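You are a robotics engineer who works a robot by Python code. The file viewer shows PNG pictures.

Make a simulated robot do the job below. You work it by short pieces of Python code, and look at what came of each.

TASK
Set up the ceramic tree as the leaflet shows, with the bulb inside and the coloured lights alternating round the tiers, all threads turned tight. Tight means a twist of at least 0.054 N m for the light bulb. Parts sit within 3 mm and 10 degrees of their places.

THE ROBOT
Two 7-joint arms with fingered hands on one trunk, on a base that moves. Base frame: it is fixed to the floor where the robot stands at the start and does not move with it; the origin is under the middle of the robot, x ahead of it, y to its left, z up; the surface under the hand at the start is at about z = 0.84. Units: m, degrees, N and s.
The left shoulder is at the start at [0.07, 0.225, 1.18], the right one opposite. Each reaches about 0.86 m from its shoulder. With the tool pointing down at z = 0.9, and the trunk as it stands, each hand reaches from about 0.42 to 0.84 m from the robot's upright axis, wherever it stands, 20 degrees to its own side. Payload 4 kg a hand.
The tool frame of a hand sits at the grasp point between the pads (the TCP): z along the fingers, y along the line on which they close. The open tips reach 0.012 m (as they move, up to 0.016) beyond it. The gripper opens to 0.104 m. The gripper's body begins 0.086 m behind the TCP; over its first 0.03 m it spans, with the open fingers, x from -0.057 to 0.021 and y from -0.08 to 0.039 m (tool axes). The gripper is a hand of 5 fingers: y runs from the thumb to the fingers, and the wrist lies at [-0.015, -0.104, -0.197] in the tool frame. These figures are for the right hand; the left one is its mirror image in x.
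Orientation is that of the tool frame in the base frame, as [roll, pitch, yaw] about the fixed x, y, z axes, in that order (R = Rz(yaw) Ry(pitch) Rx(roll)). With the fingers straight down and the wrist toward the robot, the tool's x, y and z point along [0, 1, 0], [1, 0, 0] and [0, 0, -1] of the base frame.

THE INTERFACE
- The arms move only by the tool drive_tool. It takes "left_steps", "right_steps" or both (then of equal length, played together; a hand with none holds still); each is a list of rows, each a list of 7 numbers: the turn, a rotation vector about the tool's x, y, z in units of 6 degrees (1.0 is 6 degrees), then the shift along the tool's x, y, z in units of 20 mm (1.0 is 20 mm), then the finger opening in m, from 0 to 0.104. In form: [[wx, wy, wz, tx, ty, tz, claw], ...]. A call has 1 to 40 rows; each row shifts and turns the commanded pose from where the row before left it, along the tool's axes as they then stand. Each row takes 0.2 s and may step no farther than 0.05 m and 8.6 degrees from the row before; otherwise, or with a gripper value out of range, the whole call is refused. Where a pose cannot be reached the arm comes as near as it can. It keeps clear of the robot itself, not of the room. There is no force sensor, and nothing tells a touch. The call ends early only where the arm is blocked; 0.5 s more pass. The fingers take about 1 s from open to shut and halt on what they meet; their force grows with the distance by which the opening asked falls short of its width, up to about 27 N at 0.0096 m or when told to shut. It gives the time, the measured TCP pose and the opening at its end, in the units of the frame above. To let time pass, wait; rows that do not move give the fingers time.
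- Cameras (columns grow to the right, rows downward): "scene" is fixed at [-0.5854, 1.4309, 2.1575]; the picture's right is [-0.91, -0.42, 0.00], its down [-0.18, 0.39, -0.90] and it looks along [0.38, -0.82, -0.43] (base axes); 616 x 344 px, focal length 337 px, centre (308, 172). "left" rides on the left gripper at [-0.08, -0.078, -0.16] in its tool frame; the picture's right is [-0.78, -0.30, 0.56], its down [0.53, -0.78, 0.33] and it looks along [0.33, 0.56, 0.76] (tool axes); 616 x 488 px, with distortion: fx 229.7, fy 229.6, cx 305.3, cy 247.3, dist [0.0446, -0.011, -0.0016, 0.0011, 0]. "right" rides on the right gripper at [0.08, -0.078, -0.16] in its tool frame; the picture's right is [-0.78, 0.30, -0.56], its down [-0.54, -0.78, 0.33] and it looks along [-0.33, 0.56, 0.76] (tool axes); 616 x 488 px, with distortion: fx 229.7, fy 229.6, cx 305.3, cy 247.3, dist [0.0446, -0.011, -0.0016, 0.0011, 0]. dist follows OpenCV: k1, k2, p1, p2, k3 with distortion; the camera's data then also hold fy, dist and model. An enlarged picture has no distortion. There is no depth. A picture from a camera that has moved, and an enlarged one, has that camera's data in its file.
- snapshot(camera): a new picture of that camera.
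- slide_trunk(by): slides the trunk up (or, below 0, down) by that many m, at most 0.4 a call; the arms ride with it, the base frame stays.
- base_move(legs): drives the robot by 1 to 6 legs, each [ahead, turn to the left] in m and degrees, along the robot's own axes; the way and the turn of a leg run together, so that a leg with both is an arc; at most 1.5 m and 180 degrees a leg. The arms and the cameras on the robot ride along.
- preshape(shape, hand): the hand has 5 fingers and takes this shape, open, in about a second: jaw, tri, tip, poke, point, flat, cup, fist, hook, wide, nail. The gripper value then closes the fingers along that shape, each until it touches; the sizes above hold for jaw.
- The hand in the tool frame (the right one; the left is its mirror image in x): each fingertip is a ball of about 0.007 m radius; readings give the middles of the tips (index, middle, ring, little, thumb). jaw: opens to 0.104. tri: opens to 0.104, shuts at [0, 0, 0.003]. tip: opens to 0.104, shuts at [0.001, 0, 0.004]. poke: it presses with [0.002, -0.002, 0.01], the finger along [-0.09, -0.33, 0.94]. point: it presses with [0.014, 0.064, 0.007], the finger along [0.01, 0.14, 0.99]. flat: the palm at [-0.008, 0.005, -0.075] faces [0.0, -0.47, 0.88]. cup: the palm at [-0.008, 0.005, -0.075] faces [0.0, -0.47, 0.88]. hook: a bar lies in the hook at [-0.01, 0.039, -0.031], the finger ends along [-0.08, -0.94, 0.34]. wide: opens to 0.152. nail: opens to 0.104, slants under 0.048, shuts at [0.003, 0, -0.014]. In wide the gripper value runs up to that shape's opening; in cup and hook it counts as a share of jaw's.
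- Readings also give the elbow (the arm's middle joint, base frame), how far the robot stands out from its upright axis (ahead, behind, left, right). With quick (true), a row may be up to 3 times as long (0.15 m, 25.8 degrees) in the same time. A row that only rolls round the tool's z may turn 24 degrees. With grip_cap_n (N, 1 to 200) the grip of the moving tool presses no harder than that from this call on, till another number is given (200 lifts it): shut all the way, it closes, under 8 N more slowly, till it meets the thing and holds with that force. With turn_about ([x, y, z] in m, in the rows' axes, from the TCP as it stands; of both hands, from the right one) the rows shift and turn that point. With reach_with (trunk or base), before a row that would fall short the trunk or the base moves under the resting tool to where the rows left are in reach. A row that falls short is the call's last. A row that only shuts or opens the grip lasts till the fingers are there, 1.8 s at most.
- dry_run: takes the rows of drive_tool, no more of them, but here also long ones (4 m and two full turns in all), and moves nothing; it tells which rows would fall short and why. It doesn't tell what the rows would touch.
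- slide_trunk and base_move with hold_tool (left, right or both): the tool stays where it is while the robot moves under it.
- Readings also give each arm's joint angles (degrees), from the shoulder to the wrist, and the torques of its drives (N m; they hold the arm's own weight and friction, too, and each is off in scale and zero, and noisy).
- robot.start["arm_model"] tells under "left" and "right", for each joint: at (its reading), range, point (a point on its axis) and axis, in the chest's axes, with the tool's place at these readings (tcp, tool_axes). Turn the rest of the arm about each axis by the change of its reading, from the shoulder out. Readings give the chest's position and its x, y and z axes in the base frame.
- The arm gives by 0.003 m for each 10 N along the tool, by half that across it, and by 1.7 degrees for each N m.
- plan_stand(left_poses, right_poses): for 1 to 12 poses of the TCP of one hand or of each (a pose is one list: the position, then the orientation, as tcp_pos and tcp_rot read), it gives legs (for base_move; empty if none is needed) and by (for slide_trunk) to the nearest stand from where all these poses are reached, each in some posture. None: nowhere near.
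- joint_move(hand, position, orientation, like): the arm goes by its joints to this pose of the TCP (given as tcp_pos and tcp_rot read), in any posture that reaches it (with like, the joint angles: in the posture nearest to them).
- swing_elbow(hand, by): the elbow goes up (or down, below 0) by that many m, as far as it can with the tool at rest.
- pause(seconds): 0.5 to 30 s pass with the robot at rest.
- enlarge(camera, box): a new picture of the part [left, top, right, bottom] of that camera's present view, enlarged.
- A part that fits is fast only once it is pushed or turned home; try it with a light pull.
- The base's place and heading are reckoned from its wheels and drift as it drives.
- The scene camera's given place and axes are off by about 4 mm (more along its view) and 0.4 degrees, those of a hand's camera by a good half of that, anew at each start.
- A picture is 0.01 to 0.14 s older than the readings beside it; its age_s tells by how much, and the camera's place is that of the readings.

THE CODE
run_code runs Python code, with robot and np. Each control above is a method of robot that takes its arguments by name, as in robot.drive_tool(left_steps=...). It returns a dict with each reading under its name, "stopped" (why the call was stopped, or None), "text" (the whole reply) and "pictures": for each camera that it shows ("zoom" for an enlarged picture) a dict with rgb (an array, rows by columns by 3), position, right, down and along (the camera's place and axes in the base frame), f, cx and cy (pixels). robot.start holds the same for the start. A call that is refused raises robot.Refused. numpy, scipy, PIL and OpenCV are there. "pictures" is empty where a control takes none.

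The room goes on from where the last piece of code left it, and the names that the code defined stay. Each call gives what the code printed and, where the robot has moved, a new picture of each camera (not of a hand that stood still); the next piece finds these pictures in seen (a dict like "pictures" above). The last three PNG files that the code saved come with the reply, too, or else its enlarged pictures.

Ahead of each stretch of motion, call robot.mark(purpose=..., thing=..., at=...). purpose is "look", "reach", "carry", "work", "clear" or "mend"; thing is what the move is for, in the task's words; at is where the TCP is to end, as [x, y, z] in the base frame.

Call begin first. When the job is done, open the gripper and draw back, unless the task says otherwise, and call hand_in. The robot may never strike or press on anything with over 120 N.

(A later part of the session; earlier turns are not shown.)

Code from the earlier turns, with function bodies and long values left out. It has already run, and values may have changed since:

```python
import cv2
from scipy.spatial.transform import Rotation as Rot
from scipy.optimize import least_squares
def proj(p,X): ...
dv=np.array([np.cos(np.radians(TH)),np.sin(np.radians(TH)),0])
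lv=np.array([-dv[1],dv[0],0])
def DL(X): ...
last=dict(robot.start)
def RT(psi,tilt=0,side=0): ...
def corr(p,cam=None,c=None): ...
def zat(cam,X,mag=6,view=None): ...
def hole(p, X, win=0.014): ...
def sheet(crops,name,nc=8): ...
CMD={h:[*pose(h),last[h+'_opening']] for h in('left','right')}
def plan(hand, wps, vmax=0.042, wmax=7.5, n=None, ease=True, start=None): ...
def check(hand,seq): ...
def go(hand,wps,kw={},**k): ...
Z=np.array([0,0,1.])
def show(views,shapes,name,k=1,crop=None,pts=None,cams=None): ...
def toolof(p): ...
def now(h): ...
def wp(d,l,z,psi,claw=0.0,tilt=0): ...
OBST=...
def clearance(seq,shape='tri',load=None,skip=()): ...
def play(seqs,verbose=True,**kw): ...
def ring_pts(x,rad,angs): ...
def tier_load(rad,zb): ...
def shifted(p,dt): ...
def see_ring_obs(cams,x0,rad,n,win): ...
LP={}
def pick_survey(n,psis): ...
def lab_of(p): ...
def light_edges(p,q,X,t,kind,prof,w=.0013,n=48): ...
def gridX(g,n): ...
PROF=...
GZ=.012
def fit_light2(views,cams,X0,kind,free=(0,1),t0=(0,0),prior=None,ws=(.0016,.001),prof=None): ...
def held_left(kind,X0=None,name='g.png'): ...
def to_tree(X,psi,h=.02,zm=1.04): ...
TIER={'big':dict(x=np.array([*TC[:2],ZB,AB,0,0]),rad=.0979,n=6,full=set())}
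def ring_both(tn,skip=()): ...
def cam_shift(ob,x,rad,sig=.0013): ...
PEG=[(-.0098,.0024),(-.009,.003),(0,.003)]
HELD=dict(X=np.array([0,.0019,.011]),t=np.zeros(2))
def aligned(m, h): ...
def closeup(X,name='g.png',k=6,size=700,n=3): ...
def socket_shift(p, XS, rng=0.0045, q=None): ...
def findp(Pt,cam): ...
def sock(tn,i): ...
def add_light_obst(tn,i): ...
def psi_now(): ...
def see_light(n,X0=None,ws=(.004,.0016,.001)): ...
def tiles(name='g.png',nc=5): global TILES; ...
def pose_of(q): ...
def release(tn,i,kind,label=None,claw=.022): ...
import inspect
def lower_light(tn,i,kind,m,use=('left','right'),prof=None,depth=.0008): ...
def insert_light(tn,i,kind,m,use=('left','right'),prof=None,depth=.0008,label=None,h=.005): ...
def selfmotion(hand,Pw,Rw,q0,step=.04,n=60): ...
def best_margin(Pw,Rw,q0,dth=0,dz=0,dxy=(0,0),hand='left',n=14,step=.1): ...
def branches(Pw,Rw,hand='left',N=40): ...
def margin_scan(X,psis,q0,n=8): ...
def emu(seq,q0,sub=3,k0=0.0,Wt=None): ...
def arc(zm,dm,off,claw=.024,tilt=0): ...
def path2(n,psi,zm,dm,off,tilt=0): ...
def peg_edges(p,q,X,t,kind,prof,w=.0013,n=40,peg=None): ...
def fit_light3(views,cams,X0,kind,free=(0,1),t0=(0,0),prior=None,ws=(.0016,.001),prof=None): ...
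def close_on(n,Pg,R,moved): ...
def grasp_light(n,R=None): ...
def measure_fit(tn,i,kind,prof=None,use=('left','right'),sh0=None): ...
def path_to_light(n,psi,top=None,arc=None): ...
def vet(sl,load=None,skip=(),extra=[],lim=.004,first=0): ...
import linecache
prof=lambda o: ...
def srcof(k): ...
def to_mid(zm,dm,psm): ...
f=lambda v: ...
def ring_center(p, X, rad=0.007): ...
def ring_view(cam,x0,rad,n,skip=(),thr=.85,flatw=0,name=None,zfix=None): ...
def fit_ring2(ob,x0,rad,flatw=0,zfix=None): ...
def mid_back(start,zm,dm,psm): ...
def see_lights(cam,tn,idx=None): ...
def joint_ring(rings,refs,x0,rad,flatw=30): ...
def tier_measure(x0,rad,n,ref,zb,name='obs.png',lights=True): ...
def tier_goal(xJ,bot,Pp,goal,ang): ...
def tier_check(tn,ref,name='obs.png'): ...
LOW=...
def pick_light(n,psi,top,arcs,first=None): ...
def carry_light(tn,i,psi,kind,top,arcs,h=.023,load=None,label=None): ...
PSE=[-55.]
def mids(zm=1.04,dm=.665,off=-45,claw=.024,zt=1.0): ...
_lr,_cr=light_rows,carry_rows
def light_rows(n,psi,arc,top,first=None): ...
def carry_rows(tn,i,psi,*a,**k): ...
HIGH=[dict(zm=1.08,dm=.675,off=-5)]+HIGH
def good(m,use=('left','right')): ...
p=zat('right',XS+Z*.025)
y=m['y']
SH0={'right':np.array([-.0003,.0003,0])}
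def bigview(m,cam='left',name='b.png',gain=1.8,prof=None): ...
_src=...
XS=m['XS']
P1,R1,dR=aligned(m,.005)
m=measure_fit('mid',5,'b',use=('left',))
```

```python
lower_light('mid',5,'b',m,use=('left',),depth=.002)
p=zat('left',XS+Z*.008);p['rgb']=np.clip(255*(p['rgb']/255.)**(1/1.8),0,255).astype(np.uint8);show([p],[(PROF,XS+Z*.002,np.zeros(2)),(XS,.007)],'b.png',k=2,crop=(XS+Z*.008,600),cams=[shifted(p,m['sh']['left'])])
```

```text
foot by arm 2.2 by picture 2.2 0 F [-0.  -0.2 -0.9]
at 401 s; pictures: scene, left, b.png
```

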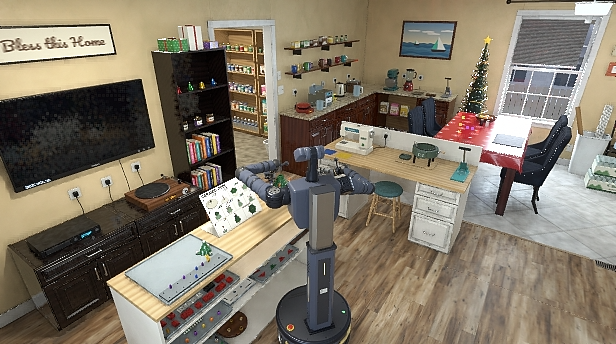

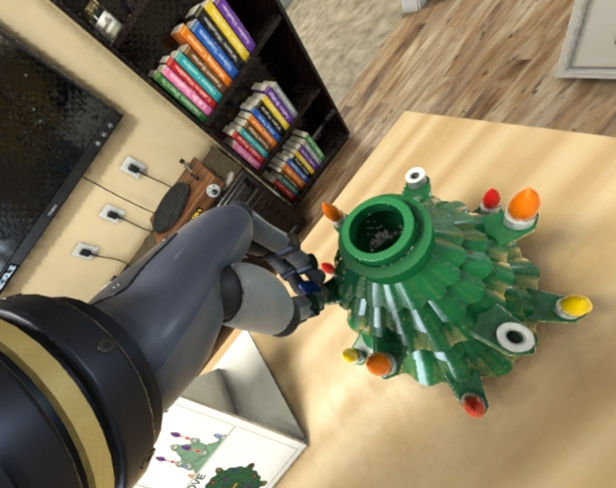

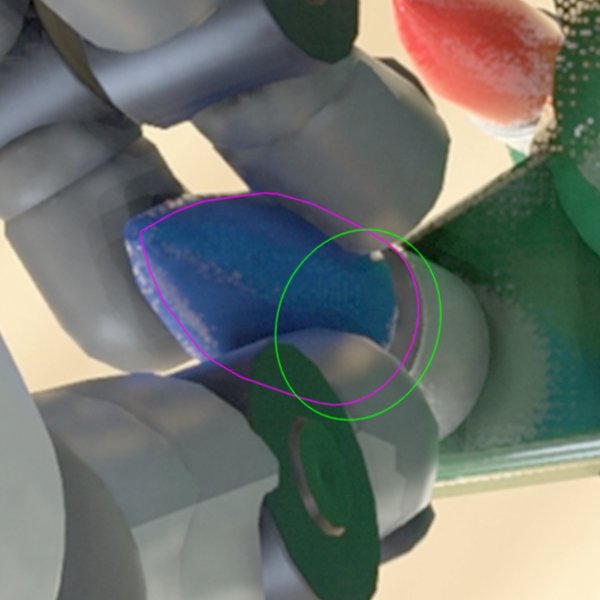

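```python
release('mid',5,'b');tiles()
for n,psi in(('F3',35),('B2',25)):
  for arc_ in LOW+[dict(zm=.96,dm=.645,off=-45),dict(zm=.95,dm=.64,off=-45),dict(zm=.98,dm=.66,off=-20)]:
    sl=light_rows(n,psi,arc_,1.085);o=emu(sl,np.array(last['left_joint angles']))
    print(n,arc_,len(sl),check('left',sl+[(sl[-1][0]-Z*.027,sl[-1][1],.024)])[:60],o[-1][0].round(0),{k:v[0] for k,v in clearance(sl[3:-2]).items() if v[0]<.04 and k in('leaf','top')})
```

```text
left t 402.5 P [ 0.6291 -0.5498  0.9888] err mm [ 1.  -0.3  0.7] deg [ 0.5 -0.1 -0.2] open 0.0212 q [98.8, 27.5, -102.0, 90.6, 59.6, -73.8, 83.8]
F3 {'zm': 0.98, 'dm': 0.655, 'off': -50} 31 left hand would fall short: row 24, 26, 29, 30, 31, 32 (row  [ 170.  147.  -55.   95.   19. -104.  -42.] {}
F3 {'zm': 0.98, 'dm': 0.655, 'off': -35} 30 left hand would fall short: row 23, 24, 25, 29, 30, 31 (row  [ 170.  147.  -55.   95.   19. -104.  -42.] {}
F3 {'zm': 0.975, 'dm': 0.66, 'off': -60} 31 every row is in reach [ 170.  147.  -55.   95.   19. -104.  -42.] {'leaf': 0.037}
F3 {'zm': 0.97, 'dm': 0.655, 'off': -45} 30 left hand would fall short: row 24, 26, 28, 29, 30, 31 (row  [ 170.  147.  -55.   95.   19. -104.  -42.] {}
F3 {'zm': 0.99, 'dm': 0.67, 'off': -45} 30 every row is in reach [ 170.  147.  -55.   95.   19. -104.  -42.] {'leaf': 0.037}
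F3 {'zm': 0.96, 'dm': 0.645, 'off': -45} 30 left hand would fall short: row 23, 24, 25, 26, 27, 28, 29,  [ 170.  147.  -55.   95.   19. -104.  -42.] {}
F3 {'zm': 0.95, 'dm': 0.64, 'off': -45} 30 left hand would fall short: row 22, 23, 24, 25, 26, 27, 28,  [ 170.  147.  -55.   95.   19. -104.  -42.] {}
F3 {'zm': 0.98, 'dm': 0.66, 'off': -20} 29 left hand would fall short: row 23, 24, 28, 29, 30 (row 23:  [ 170.  147.  -55.   95.   19. -104.  -42.] {}
B2 {'zm': 0.98, 'dm': 0.655, 'off': -50} 29 left hand would fall short: row 25, 27, 28, 29, 30 (row 25:  [ 170.  147.  -64.   95.   25. -107.  -40.] {}
B2 {'zm': 0.98, 'dm': 0.655, 'off': -35} 28 every row is in reach [ 170.  147.  -64.   95.   25. -107.  -40.] {}
B2 {'zm': 0.975, 'dm': 0.66, 'off': -60} 30 every row is in reach [ 170.  147.  -64.   95.   25. -107.  -40.] {'leaf': 0.037}
B2 {'zm': 0.97, 'dm': 0.655, 'off': -45} 29 left hand would fall short: row 24, 27, 28, 29, 30 (row 24:  [ 170.  147.  -64.   95.   25. -107.  -40.] {}
B2 {'zm': 0.99, 'dm': 0.67, 'off': -45} 29 every row is in reach [ 170.  147.  -64.   95.   25. -107.  -40.] {'leaf': 0.037}
B2 {'zm': 0.96, 'dm': 0.645, 'off': -45} 29 left hand would fall short: row 23, 24, 27, 28, 29, 30 (row  [ 170.  147.  -64.   95.   25. -107.  -40.] {}
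B2 {'zm': 0.95, 'dm': 0.64, 'off': -45} 29 left hand would fall short: row 23, 24, 25, 26, 27, 28, 29,  [ 170.  147.  -64.   95.   25. -107.  -40.] {}
B2 {'zm': 0.98, 'dm': 0.66, 'off': -20} 27 left hand would fall short: row 25, 26, 27, 28 (row 25: join [ 170.  147.  -64.   95.   25. -107.  -40.] {}
at 403 s; pictures: scene, left, g.png
```

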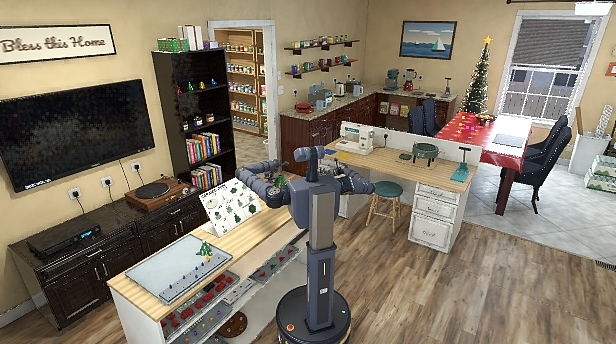

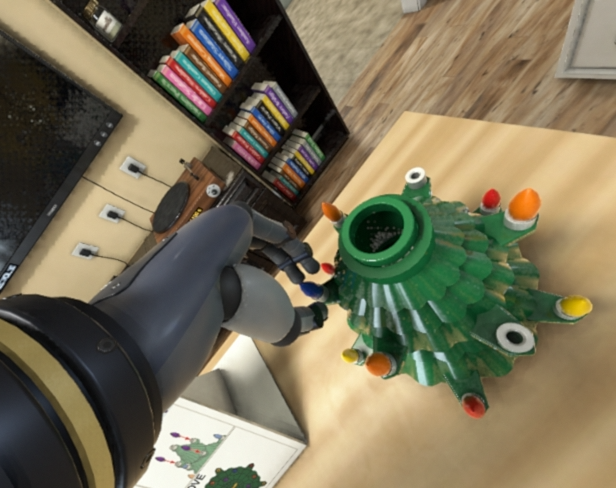

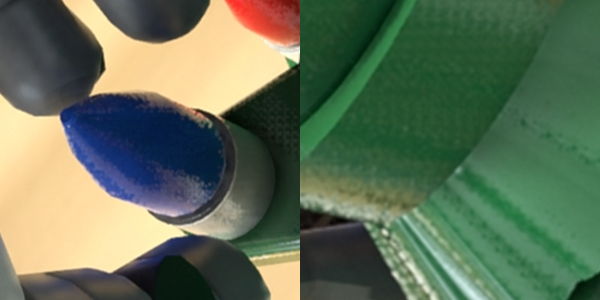

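```python
PSB=[32.]
def mids(zm=1.04,dm=.665,off=-45,claw=.024,zt=1.0):
    pm=-4+off;pe=min(-37+off*.7,-37) if PSE[0]<-45 else .58*pm+.42*PSE[0]
    if off>-25 and PSE[0]<-45: pe=.58*pm+.42*PSE[0]
    pb=(32+off*.6 if off<-25 else (pm+32)/2) if PSB[0]>10 else (pm+PSB[0])/2
    return [wp(dm-.005,-.26,max(zm,(zm+zt)/2),pe,claw),wp(dm,-.03,zm,pm,claw),wp(dm-.025,.20,max(zm-.015,1.005),pb,claw)]
def light_rows(n,psi,arc,top,first=None): PSE[0]=psi_now();PSB[0]=psi;return _lr(n,psi,arc,top,first)
def carry_rows(tn,i,psi,*a,**k): PSE[0]=psi;PSB[0]=psi_now();return _cr(tn,i,psi,*a,**k)
for n in('F3','B2'): pick_survey(n,[-75,-65,-55,-45,-30,-15,0])
for n,psi in(('F3',-50),('F3',-62),('B2',-30),('B2',-42)):
  for arc_ in [dict(zm=1.07,dm=.665,off=-30),dict(zm=1.07,dm=.665,off=-20)]:
    sl=light_rows(n,psi,arc_,1.085);dn=(sl[-1][0]-Z*.027,sl[-1][1],.024);o=emu(sl+[dn],np.array(last['left_joint angles']))
    print(n,psi,arc_,len(sl),check('left',sl)[:40],check('left',sl+[dn])[:40],o[-1][0].round(0),round(max(e for _,e in o)*1e3),{k:v[0] for k,v in clearance(sl[3:-2]).items() if v[0]<.04 and k in('leaf','top')},best_margin(dn[0],dn[1],o[-1][0],n=8)[0].round(0))
```

```text
F3 -75:23 -65:22 -55:22 -45:23 -30:22 -15:22 0:23
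B2 -75:-0 -65:-0 -55:2 -45:5 -30:12 -15:18 0:23
F3 -50 {'zm': 1.07, 'dm': 0.665, 'off': -30} 29 every row is in reach every row is in reach [ 120.  141.  -84.   49.   92. -103. -104.] 0 {} 7.0
F3 -50 {'zm': 1.07, 'dm': 0.665, 'off': -20} 29 every row is in reach every row is in reach [ 121.  141.  -84.   49.   91. -103. -104.] 0 {} 7.0
F3 -62 {'zm': 1.07, 'dm': 0.665, 'off': -30} 29 every row is in reach every row is in reach [ 119.  136.  -87.   41.   92. -108. -116.] 0 {} 13.0
F3 -62 {'zm': 1.07, 'dm': 0.665, 'off': -20} 29 every row is in reach every row is in reach [ 119.  136.  -86.   41.   91. -108. -116.] 0 {} 13.0
B2 -30 {'zm': 1.07, 'dm': 0.665, 'off': -30} 27 every row is in reach every row is in reach [ 145.  147.  -73.   72.   65. -107.  -77.] 0 {} 2.0
B2 -30 {'zm': 1.07, 'dm': 0.665, 'off': -20} 27 every row is in reach every row is in reach [ 145.  147.  -73.   72.   65. -107.  -77.] 0 {} 2.0
B2 -42 {'zm': 1.07, 'dm': 0.665, 'off': -30} 27 every row is in reach every row is in reach [125. 146. -88.  66.  92. -95. -85.] 0 {} 4.0
B2 -42 {'zm': 1.07, 'dm': 0.665, 'off': -20} 27 every row is in reach every row is in reach [125. 146. -87.  66.  91. -96. -85.] 0 {} 4.0
at 403 s; pictures: scene
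```

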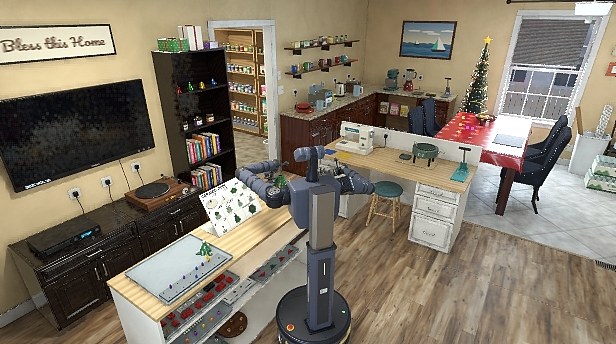

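```python
TB=np.array([.002,.0005,.002])
pick_light('F3',-58,1.085,HIGH[1:])
carry_light('mid',3,-112,'b',1.085,[dict(zm=1.07,dm=.665,off=-55)]+HIGH[2:])
HELD['X']=np.array([.0005,.0015,.013])
m=measure_fit('mid',3,'b');tiles()
```

```text
arc {'zm': 1.07, 'dm': 0.665, 'off': -20} 29
left t 408.8 P [0.5498 0.3947 0.8937] err mm [ 2.5 -0.6  3.5] deg [ 0.1 -0.2 -0.2] open 0.0228 q [110.5, 138.1, -90.0, 46.6, 103.9, -103.5, -110.1]
  F3 moved [ 2.  -1.1 -0.5] in tool [ 0.9  1.6 36.5] good 0.92 48
  F3 moved [ 0.7 -2.  -1.5] in tool [ 1.5  2.5 15.6] good 0.9 48
left t 411.6 P [0.5504 0.3939 0.8704] err mm [ 1.  -1.   3.5] deg [ 0.2  0.2 -0.3] open 0.0043 q [113.1, 137.8, -92.4, 44.5, 102.4, -102.1, -112.1]
  held [ 1.5  2.8 14.7] lean [ 0.6 -6.5] 0.72 32 0.0043 [[-0.008, 0.0118, 0.0043], [0.0085, 0.0093, 0.0033], [0.0001, -0.0106, 0.0032]]
 arc {'zm': 1.07, 'dm': 0.665, 'off': -55} 33
left t 418.7 P [ 0.5081 -0.5902  1.0075] err mm [-2.9 -0.6 -0.7] deg [ 0.3 -0.3 -0.2] open 0.0038 q [85.5, 22.5, -77.6, 78.0, 97.7, -65.6, -24.0]
  L[ 0.8  1.8 -0.9]/1.14 R[-1.   0.6 -0.7]/0.99 | in tool [ 1.5  2.1 13.9] lean [-3.7 -5.9] good 0.64 [26, 29] | tip to mouth [  2.3  -1.6 -10.8] foot 20.5
at 419 s; pictures: scene, left, g.png
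```

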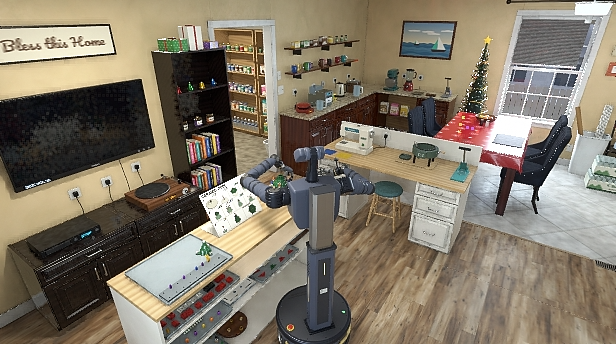

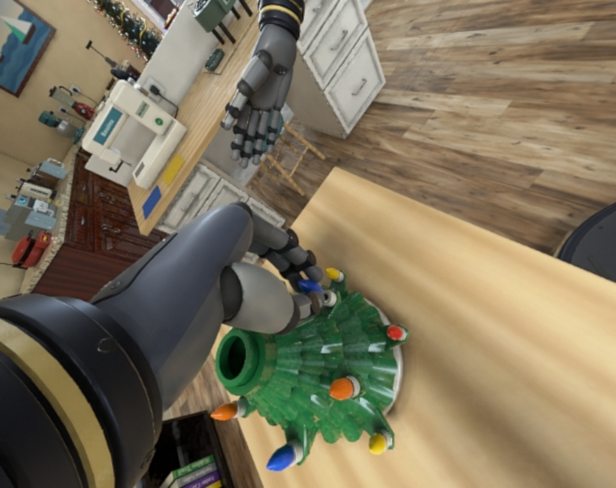

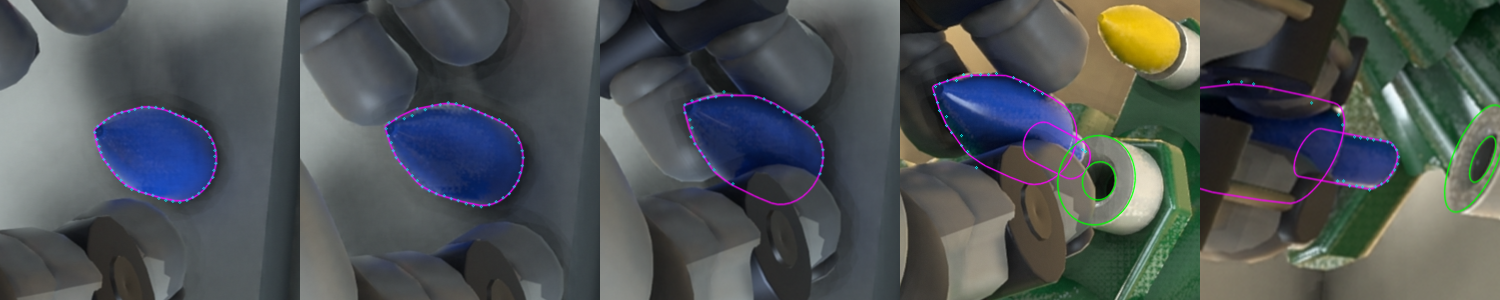

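```python
m=measure_fit('mid',3,'b')
P1,R1,dR=aligned(m,.005);Pa=P1+(m['P']-CMD['left'][0])
cl=clearance([(Pa,R1,.012),(Pa-Z*.014,R1,.012),(Pa-Z*.014,R1,.022)]);print({k:v for k,v in cl.items() if v[0]<.03})
if min(v[0] for v in cl.values())>.005:
    m=insert_light('mid',3,'b',m,depth=.002);release('mid',3,'b')
tiles()
```

```text
L[ 0.8  1.9 -0.9]/1.13 R[-1.   0.7 -0.7]/0.98 | in tool [ 1.5  2.  13.9] lean [-3.9 -6.4] good 0.63 [28, 32] | tip to mouth [  2.2  -1.8 -10.8] foot 20.5
{'base': (0.008, 1, 17)}
  L[ 0.6 -0.3  0.3]/1.36 R[-0.5  0.6  0.1]/0.99 | in tool [ 1.   1.  12.6] lean [-0.8 -0.1] good 0.66 [28, 31] | tip to mouth [-2.7 -0.4 -5.7] foot 15.5
  L[ 0.9  0.8 -0.5]/1.21 R[-0.5  0.6  0. ]/0.97 | in tool [ 0.8  1.  12.6] lean [-0.2 -0.4] good 0.74 [25, 29] | tip to mouth [-1.5 -0.7 -4.5] foot 14.3
Traceback (most recent call last):
  File "code203", line 5, in <module>
    m=insert_light('mid',3,'b',m,depth=.002);release('mid',3,'b')
  File "code128", line 28, in insert_light
    if k==1: raise RuntimeError('not aligned')
             ^^^^^^^^^^^^^^^^^^^^^^^^^^^^^^^^^
RuntimeError: not aligned
at 421 s; pictures: scene, left, 2424_zoom.png, 2428_zoom.png, 2430_zoom.png
```

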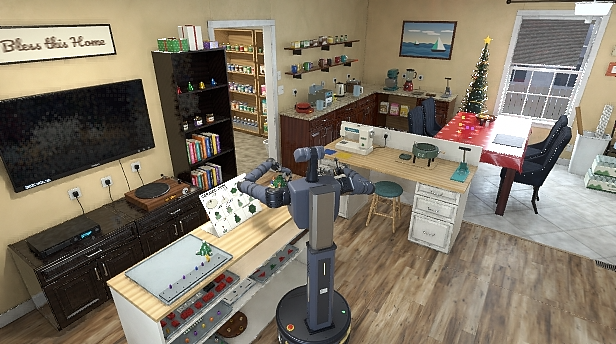

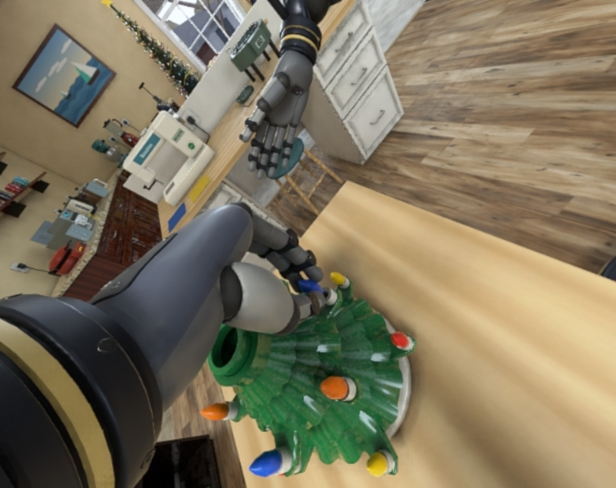

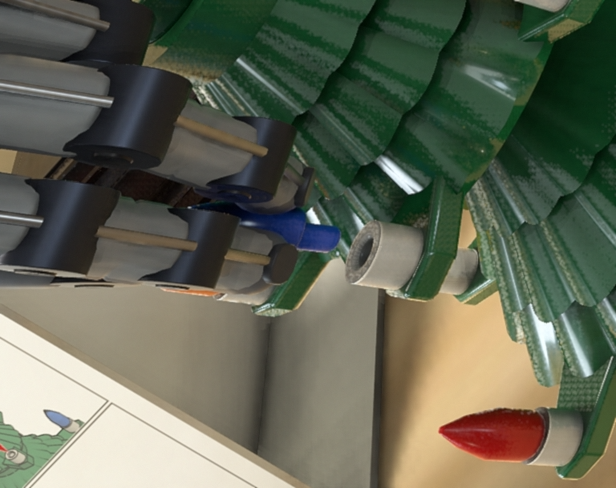

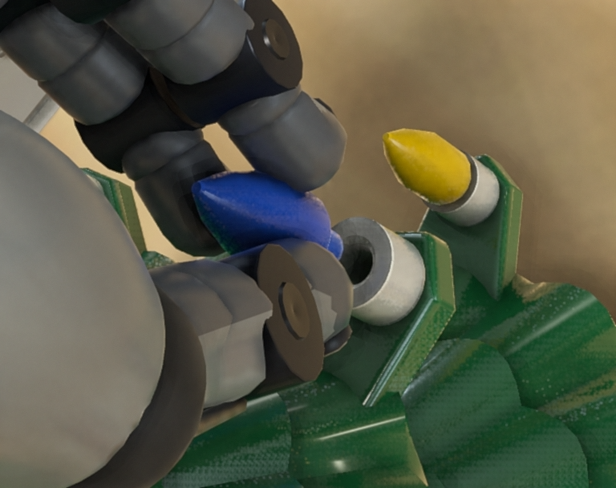

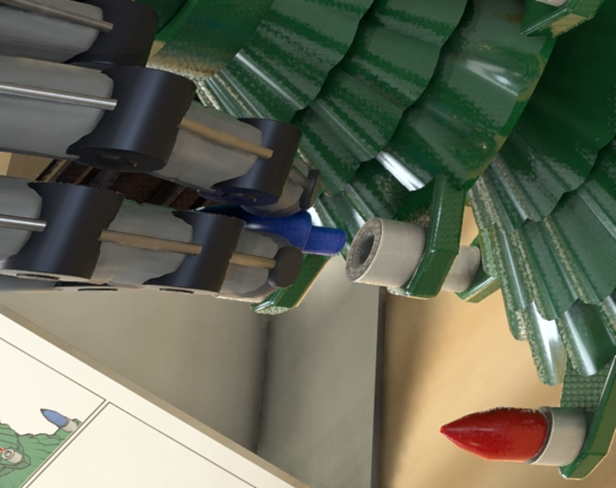

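```python
TILES=[];m=measure_fit('mid',3,'b');m['err']=m['err']*np.array([1.2,1.2,1])
lower_light('mid',3,'b',m,depth=.002);release('mid',3,'b');tiles()
```

```text
L[ 0.9  0.8 -0.5]/1.22 R[-0.5  0.6  0. ]/0.96 | in tool [ 0.8  1.1 12.6] lean [-0.1 -0.3] good 0.68 [27, 29] | tip to mouth [-1.5 -0.7 -4.5] foot 14.3
  foot by arm 0.6 by picture 0.6 0.0 F [0.3 1.3 0.7]
left t 423.5 P [ 0.511 -0.59   0.987] err mm [-0.2 -0.2 -1.2] deg [ 0.1 -0.1 -0.2] open 0.0232 q [79.2, 26.5, -74.7, 81.5, 98.0, -58.5, -27.8]
at 424 s; pictures: scene, left, g.png
```

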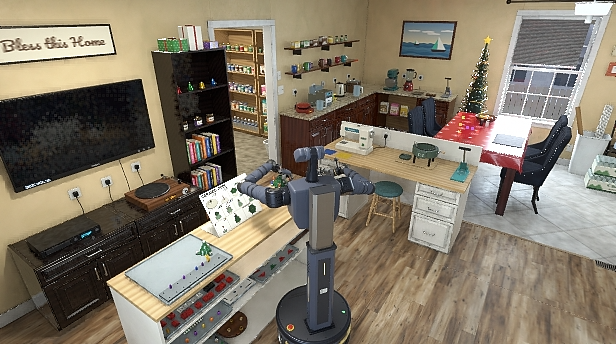

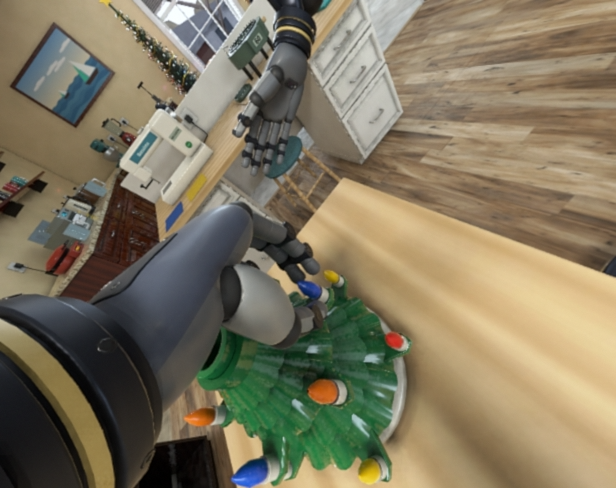

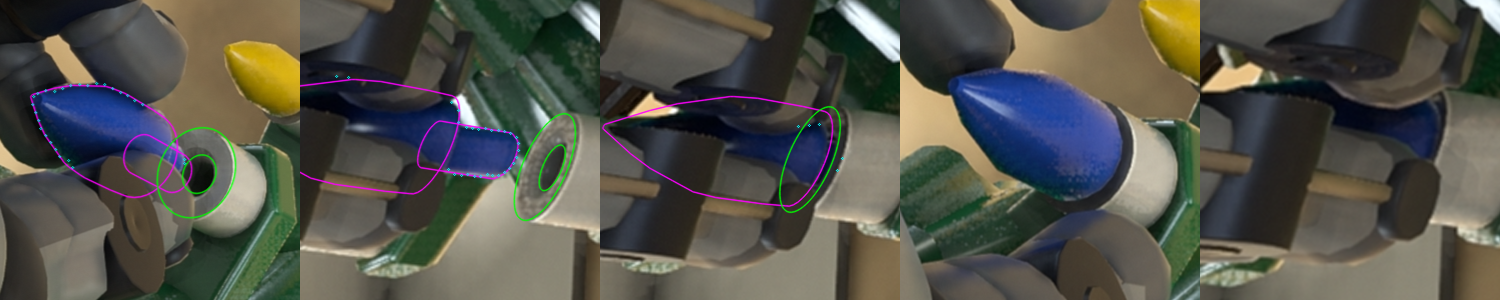

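```python
arcs=[dict(zm=1.07,dm=.665,off=-45),dict(zm=1.07,dm=.665,off=-30)]
sl=light_rows('B2',-33,arcs[0],1.085);Pn,Rn,_=sl[-1];Pn=Pn-Z*.028
ex=[(Pn+v,Rn,.024) for v in(np.zeros(3),.005*dv,-.005*dv,.005*lv,-.005*lv)]
c_=check('left',sl+ex);print(len(sl),c_)
if c_.startswith('every'):
    pick_light('B2',-33,1.085,arcs)
    carry_light('mid',1,2,'b',1.085,HIGH)
    HELD['X']=np.array([.0005,.0015,.013])
    m=measure_fit('mid',1,'b');tiles()
```

```text
29 every row is in reach
 arc {'zm': 1.07, 'dm': 0.665, 'off': -45} 29
left t 430.4 P [0.5931 0.3459 0.8928] err mm [3.4 0.4 2.6] deg [ 0.3  0.  -0.3] open 0.0247 q [132.9, 146.5, -77.7, 72.3, 79.8, -101.7, -74.2]
  B2 moved [ 1.3  0.5 -0.1] in tool [ 1.   1.8 36.5] good 0.98 48
  B2 moved [ 1.8  0.2 -0.6] in tool [ 2.   1.  15.2] good 0.88 48
left t 433.2 P [0.5935 0.3474 0.8699] err mm [ 2.4 -0.   2.9] deg [ 0.3  0.  -0.3] open 0.0059 q [138.9, 146.4, -76.5, 70.5, 72.9, -103.7, -77.7]
  held [ 0.2  0.9 13.5] lean [-0.1  1. ] 0.71 38 0.0059 [[-0.0092, 0.0085, 0.0044], [0.0097, 0.0084, 0.0045], [0.0004, -0.0121, 0.0032]]
 arc {'zm': 1.08, 'dm': 0.675, 'off': -5} 33
left t 440.3 P [ 0.6022 -0.6736  1.0063] err mm [-2.6  0.6 -1.9] deg [ 0.2 -0.  -0.2] open 0.0045 q [95.4, -7.8, -97.4, 39.7, 62.7, -86.0, 86.2]
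  L[ 1.2 -1.4  0.1]/1.18 R[ 0.2 -0.7 -0.2]/1.12 | in tool [-0.   1.3 11.8] lean [ 1.2 -0.8] good 0.59 [34, 44] | tip to mouth [  4.7   0.  -10.8] foot 20.6
at 440 s; pictures: scene, left, g.png
```

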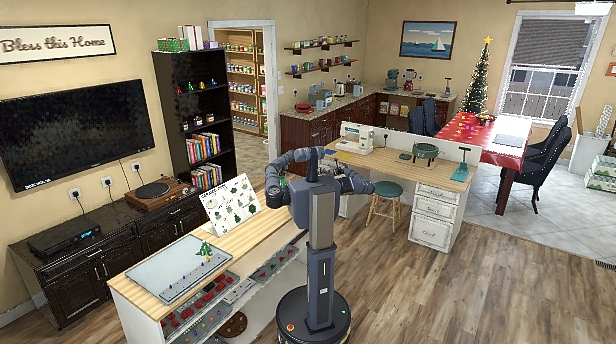

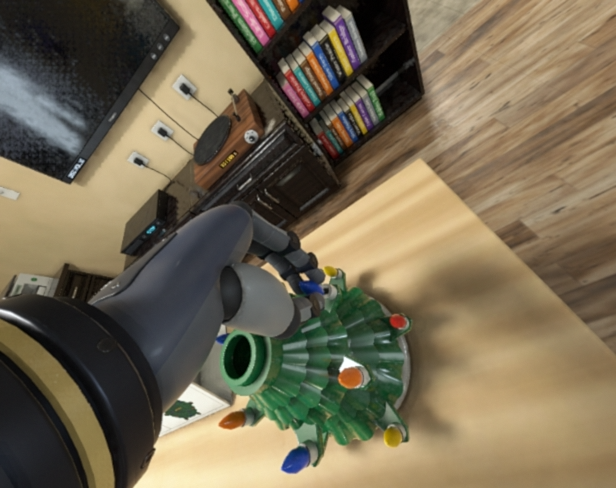

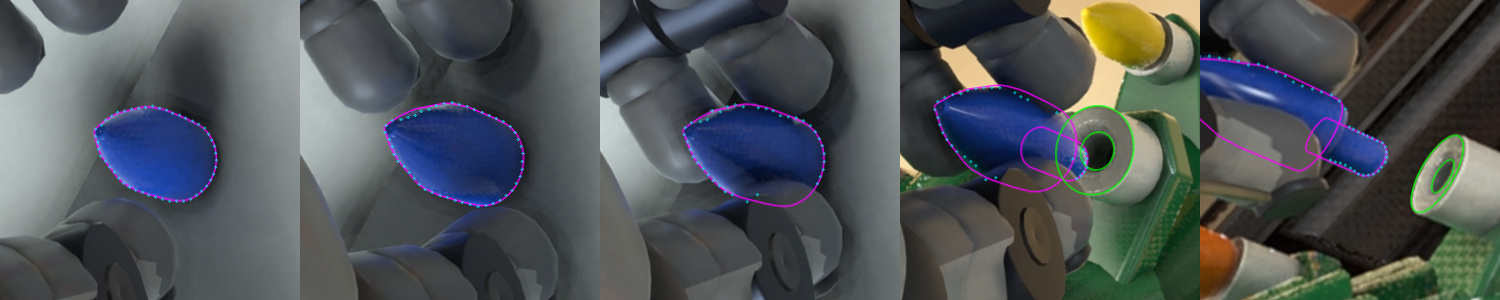

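```python
m=insert_light('mid',1,'b',m,depth=.002);release('mid',1,'b');tiles()
```

```text
L[-0.4 -0.6 -0.4]/1.16 R[ 0.3 -0.7 -0.2]/1.05 | in tool [ 0.2  1.6 12.5] lean [ 1.  -0.2] good 0.63 [35, 44] | tip to mouth [-2.1  0.7 -5.7] foot 15.5
  L[ 1.1 -1.4 -0. ]/1.16 R[ 0.2 -0.6 -0.2]/0.98 | in tool [ 0.1  1.4 12.1] lean [ 1.  -0.6] good 0.66 [33, 44] | tip to mouth [-1.3  0.1 -4.7] foot 14.5
  foot by arm 4.1 by picture 6.1 0.94 F [ 0.1 -1.1 -0.2]
  foot by arm 0.7 by picture 0.6 0.83 F [-0.6  0.2 -0.9]
left t 445.6 P [ 0.6041 -0.6747  0.9853] err mm [-2.8 -1.2  0.8] deg [ 0.2 -0.1 -0.2] open 0.0224 q [93.2, -8.1, -97.8, 38.9, 61.4, -84.4, 86.7]
at 446 s; pictures: scene, left, g.png
```

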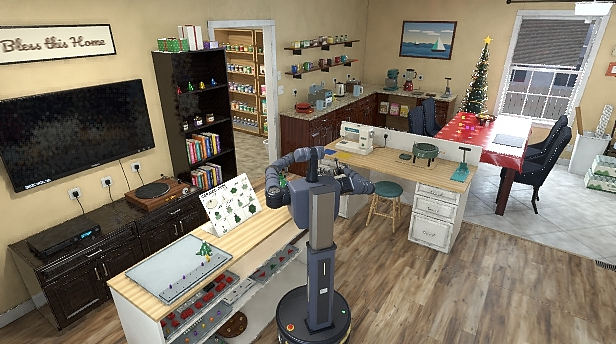

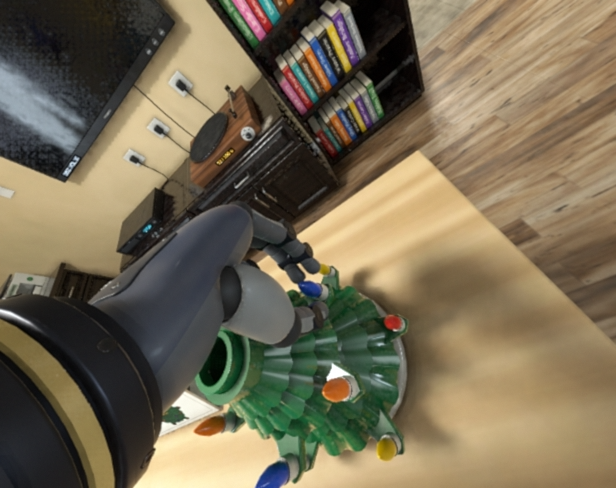

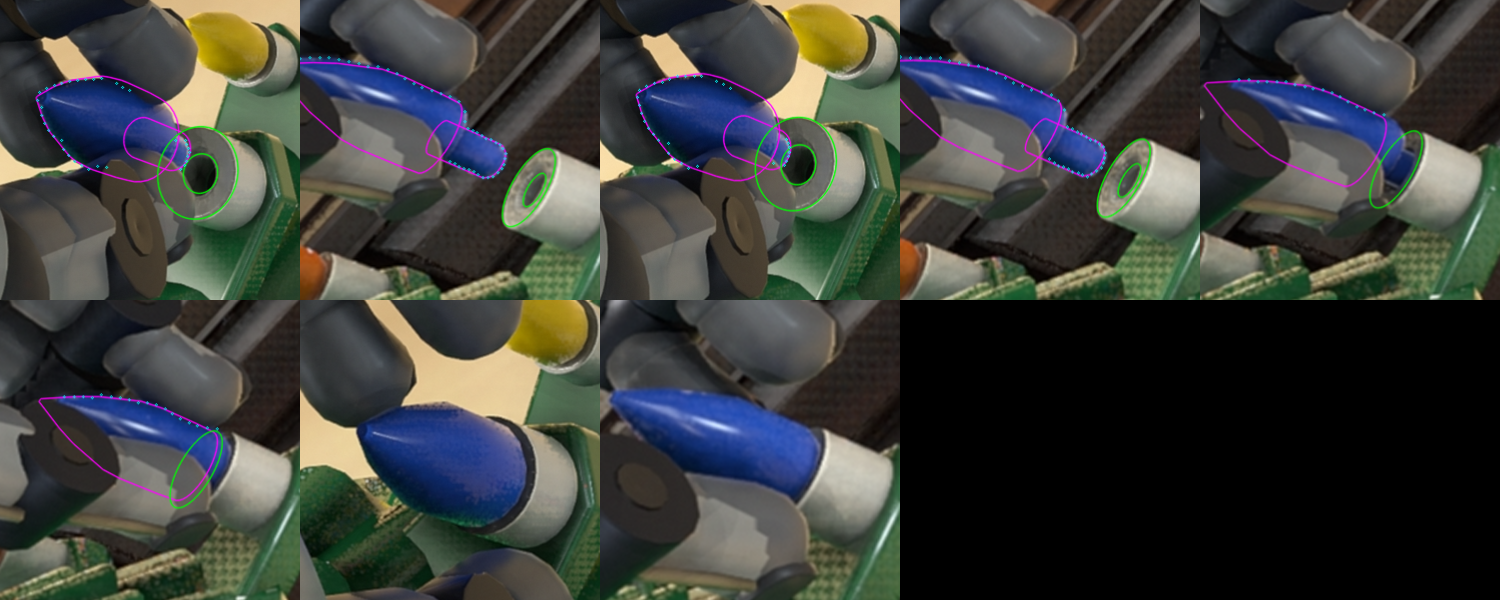

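```python
p=zat('scene',np.array([.66,.194,.89]),6);q=corr(p)
_,_,obs_=see_ring_obs(['scene'],np.r_[.6622,.19,.866,171],.048,3,.012)
ha=hole(p,np.array([.6622,.19,.932]),.012);print(len(obs_),ha)
f=lambda v:np.concatenate([proj(corr(p_),ring_pts(np.r_[v[:4],0,0],v[4],[a_])[0])-uv for p_,a_,uv in obs_]+[proj(q,np.r_[v[:2],v[2]+v[5]])-np.array(ha[:2]),[(v[2]-.8657)/.0002]])
s=least_squares(f,[.662,.19,.866,171,.048,.066],x_scale=[1e-3,1e-3,1e-3,1,1e-3,1e-3]);print(s.x,np.abs(s.fun).max());vT=s.x
za=vT[2]+vT[5]+.001
show([p],[(np.r_[vT[:2],za],.007),(np.r_[vT[:2],za-.008],.010),(np.r_[vT[:2],za-.018],.011)],'a.png',k=7,crop=(np.r_[vT[:2],.895],1000))
```

```text
2 (np.float64(303.73384831460675), np.float64(135.35393258426967), np.float64(2.2452460570568552e-05))
[  0.6623   0.1889   0.8657 171.0626   0.0481   0.066 ] 0.041154907985912814
at 446 s; pictures: a.png
```

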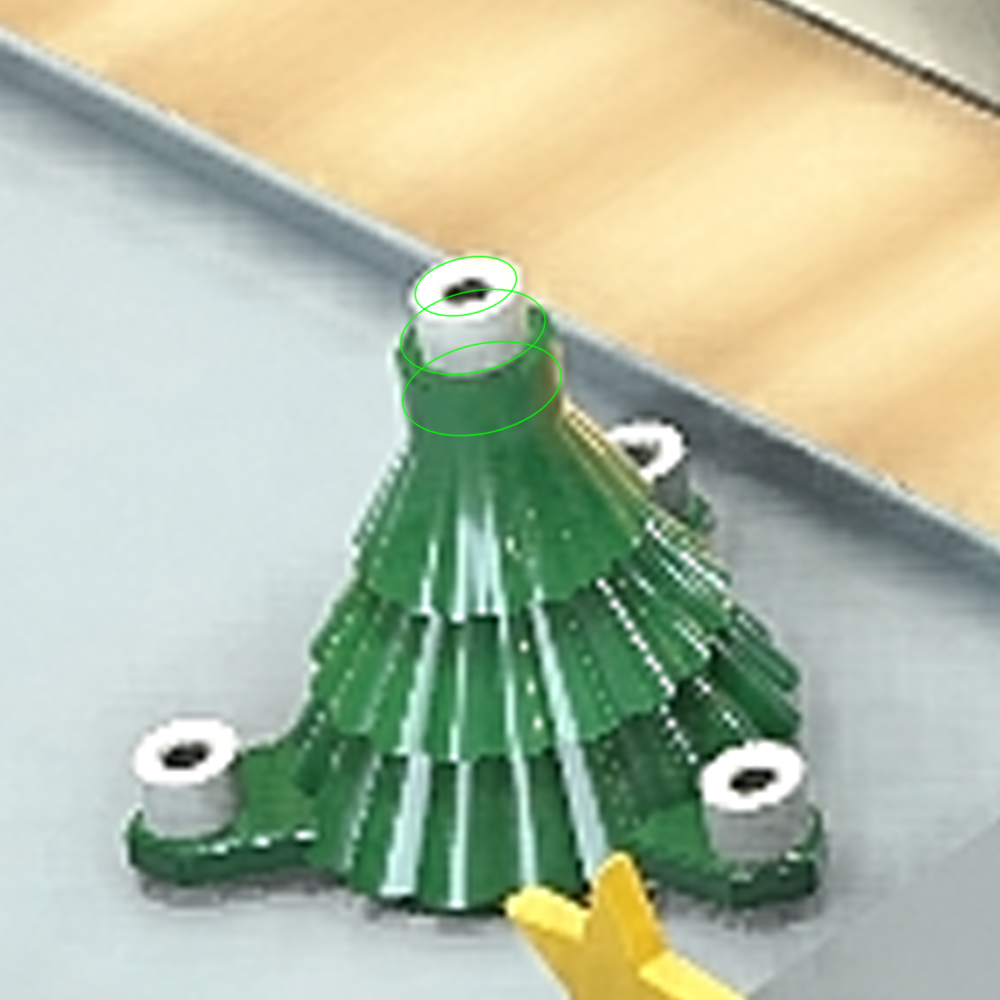

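```python
XP=np.array([.6613,.195,.863]);PST=-45.;RADT=.048
OBST['top']=(np.r_[XP[:2],0],[(0,.930),(.007,.930),(.007,.921),(.011,.921),(.011,.912),(.034,.868),(.057,.866),(.057,.84)])
XT=TIER['mid']['x'][:2].copy();TOP_LOAD=(.022,tier_load(.058,.076))
def to_top(zm,dm,psm):
    P0,R0,_=CMD['left'];d0,l0,z0=DL(P0);d,l,_=DL(XP-[.002,0,0])
    return plan('left',[(P0+Z*.03,R0,.024),wp(d0-.003,l0+.012,1.085,psi_now()-3,.03),wp(dm,-.26,zm,(psm+psi_now())/2,.04),wp(dm,-.03,zm,psm,.046),wp(dm-.015,.19,zm-.02,(psm+PST)/2,.046),wp(d+.003,l-.008,1.0,PST,.046),wp(d,l,.962,PST,.046)])
def top_back(start,zm,dm,psm,psp,off=np.zeros(3)):
    P0,R0,_=start;d0,l0,z0=DL(P0);R=RT(psp);Pe=np.r_[XT,1.125]-off;d,l,_=DL(Pe)
    up=[(P0+Z*h,R0,0.0) for h in(.004,.012,.026,.048,.075)]
    return up+plan('left',[wp(d0+.004,l0-.02,1.05,PST+1),wp(dm,.17,zm-.02,(psm+PST)/2),wp(dm,-.03,zm,psm),wp(dm,-.28,1.145,(psm+psp)/2),wp(d-.004,l+.012,1.15,psp),(Pe,R,0.0)],start=up[-1],vmax=.036,wmax=5)
sl=to_top(1.08,.67,-25);dn=(XP+Z*.056,RT(PST),.04);o=emu(sl+[dn],np.array(last['left_joint angles']))
print(len(sl),check('left',sl)[:50],check('left',sl+[dn])[:70],o[-1][0].round(0),{k:v[0] for k,v in clearance(sl[1:]+[dn]).items() if v[0]<.05})
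for zb,db,pb_ in((1.12,.63,-35),(1.13,.645,-30)):
    s2=top_back(dn,zb,db,pb_,PST+28.4);o2=emu(s2,o[-1][0]);cl=clearance(s2[4:],load=TOP_LOAD,skip=('top',))
    print('     back',len(s2),round(max(e for _,e in o2)*1e3),o2[-1][0].round(0),check('left',sl+[dn]+s2)[:70],{k:v[0] for k,v in cl.items() if v[0]<.05})
```

```text
26 every row is in reach every row is in reach [123. 143. -96.  94.  96. -86. -57.] {'base': 0.03, 'top': 0.008, 'mid1': 0.029}
     back 32 0 [104.  12. -86.  73.  65. -93.  77.] every row is in reach {'base': 0.018, 'star': 0.039}
     back 32 0 [103.  12. -84.  73.  63. -94.  76.] every row is in reach {'base': 0.018, 'star': 0.039}
at 446 s; pictures: scene
```

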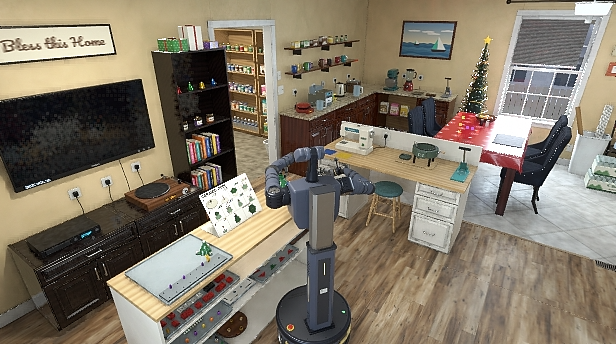

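```python
print(vet(sl,extra=[dn],lim=.003))
robot.mark(purpose='reach',thing='top tier',at=[float(v) for v in XP+Z*.057])
r=play({'left':sl})
def top_view(cam,x0,thr=.85,apex=.066):
    ob,scs,crops=ring_view(cam,x0,RADT,3,thr=thr);Rm=Rot.from_rotvec([x0[4],x0[5],0]).as_matrix();X=x0[:3]+Rm@[0,0,apex];p=zat(cam,X);oa=[]
    uv,sc=ring_center(p,X);scs.append(sc)
    c=cv2.resize(cv2.getRectSubPix(p['rgb'],(110,110),(float(uv[0]),float(uv[1]))),(150,150));cv2.drawMarker(c,(75,75),(255,0,0),0,10);cv2.putText(c,f'{cam[0]}A {sc}',(2,14),0,.5,(255,0,255));crops.append(c)
    if sc>thr: ob.append((p,None,uv))
    return ob,scs,crops
APEX=[.066]
def top_pt(x,a_): return ring_pts(x,RADT,[a_])[0] if a_ is not None else x[:3]+Rot.from_rotvec([x[4],x[5],0]).as_matrix()@[0,0,APEX[0]]
def fit_top(ob,x0,flatw=0,zfix=None):
    f=lambda x:np.r_[np.concatenate([proj(corr(p),top_pt(x,a_))-uv for p,a_,uv in ob]),x[4:]*flatw,[] if zfix is None else [(x[2]-zfix)/.0003]]
    s=least_squares(f,x0,x_scale=[1e-3,1e-3,1e-3,1,.01,.01],loss='soft_l1');return s.x,round(float(np.abs(s.fun).max()),1)
ob,scs,c1=top_view('left',np.r_[XP,171,0,0]);sheet(c1,'obs.png',4);xt,e=fit_top(ob,np.r_[XP,171,0,0],3000);print(xt,e,scs);obT1=ob
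za=xt[2]+.067;pN=zat('left',np.r_[xt[:2],.915],5);show([pN],[(np.r_[xt[:2],za],.007),(np.r_[xt[:2],za-.009],.011),(np.r_[xt[:2],za-.018],.011)],'a.png',k=2)
```

```text
0.008
left t 452.0 P [0.6616 0.1934 0.9663] err mm [ 2.3 -1.6  4.3] deg [ 0.2 -0.3 -0.2] open 0.0449 q [118.3, 140.6, -89.8, 95.4, 99.7, -88.2, -53.5]
[  0.66     0.1936   0.8645 171.7739   0.       0.    ] 1.0 [1.51, 0.63, 1.13, 1.06]
at 452 s; pictures: scene, left, obs.png, a.png
```

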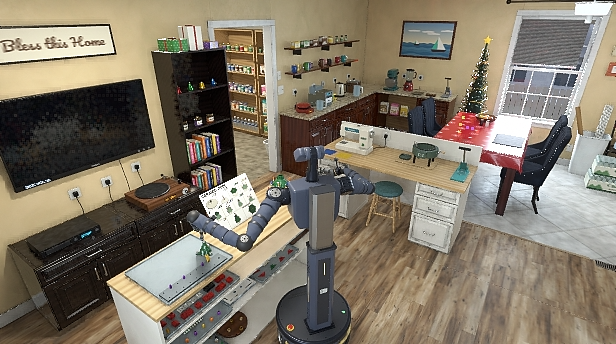

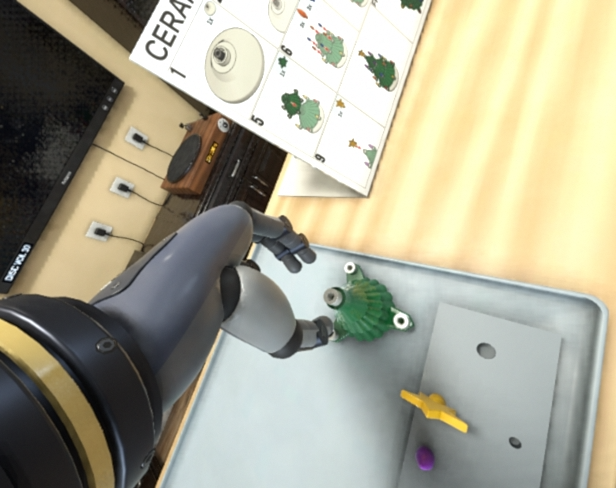

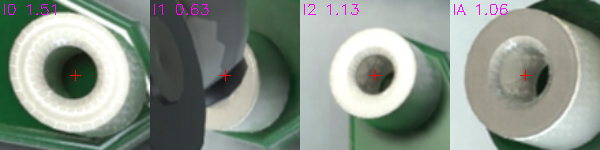

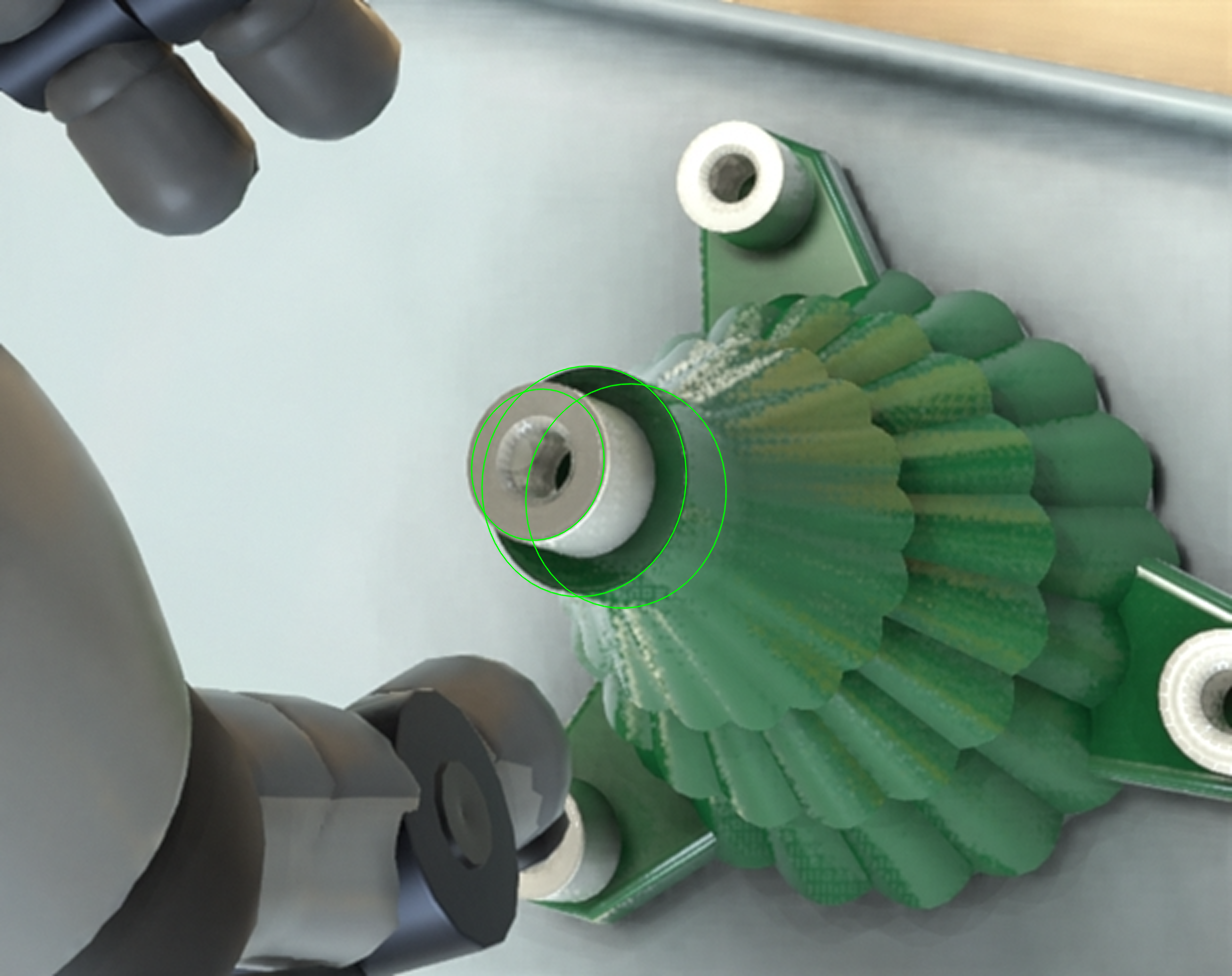

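```python
STARV=[zat('left',LP['B0']+Z*.025,4)]
Pp,Rp=now('left');R=RT(PST);tgt=np.r_[xt[:2],xt[2]+.0565]-R@[0,.0005,0];Pg=CMD['left'][0]+(tgt-Pp);print(Pg)
r=go('left',[(Pg+Z*.02,R,.042),(Pg,R,.038)],vmax=.014)
ob,scs,c1=top_view('left',xt);sheet(c1,'obs.png',4);xt2,e=fit_top(ob,xt,3000);Pp,Rp=toolof(ob[0][0]);print(xt2,e,scs,'in tool',Rp.T@(xt2[:3]-Pp));obT2=ob
STARV.append(zat('left',LP['B0']+Z*.025,4))
za=xt2[2]+.067;pN=zat('left',np.r_[xt[:2],.915],5);show([pN],[(np.r_[xt2[:2],za],.007),(np.r_[xt2[:2],za-.009],.011),(np.r_[xt2[:2],za-.018],.011)],'a.png',k=1.5)
```

```text
[0.6582 0.1955 0.9166]
left t 453.4 P [0.6602 0.1953 0.9184] err mm [ 2.  -0.2  1.8] deg [ 0.2 -0.3 -0.2] open 0.0369 q [121.6, 143.1, -96.2, 94.3, 96.9, -84.7, -57.6]
[  0.6602   0.1928   0.8637 171.5587   0.      -0.    ] 0.0 [1.52, 0.3, 1.09, 0.71] in tool [-0.0002  0.002   0.0543]
at 453 s; pictures: scene, left, obs.png, a.png
```

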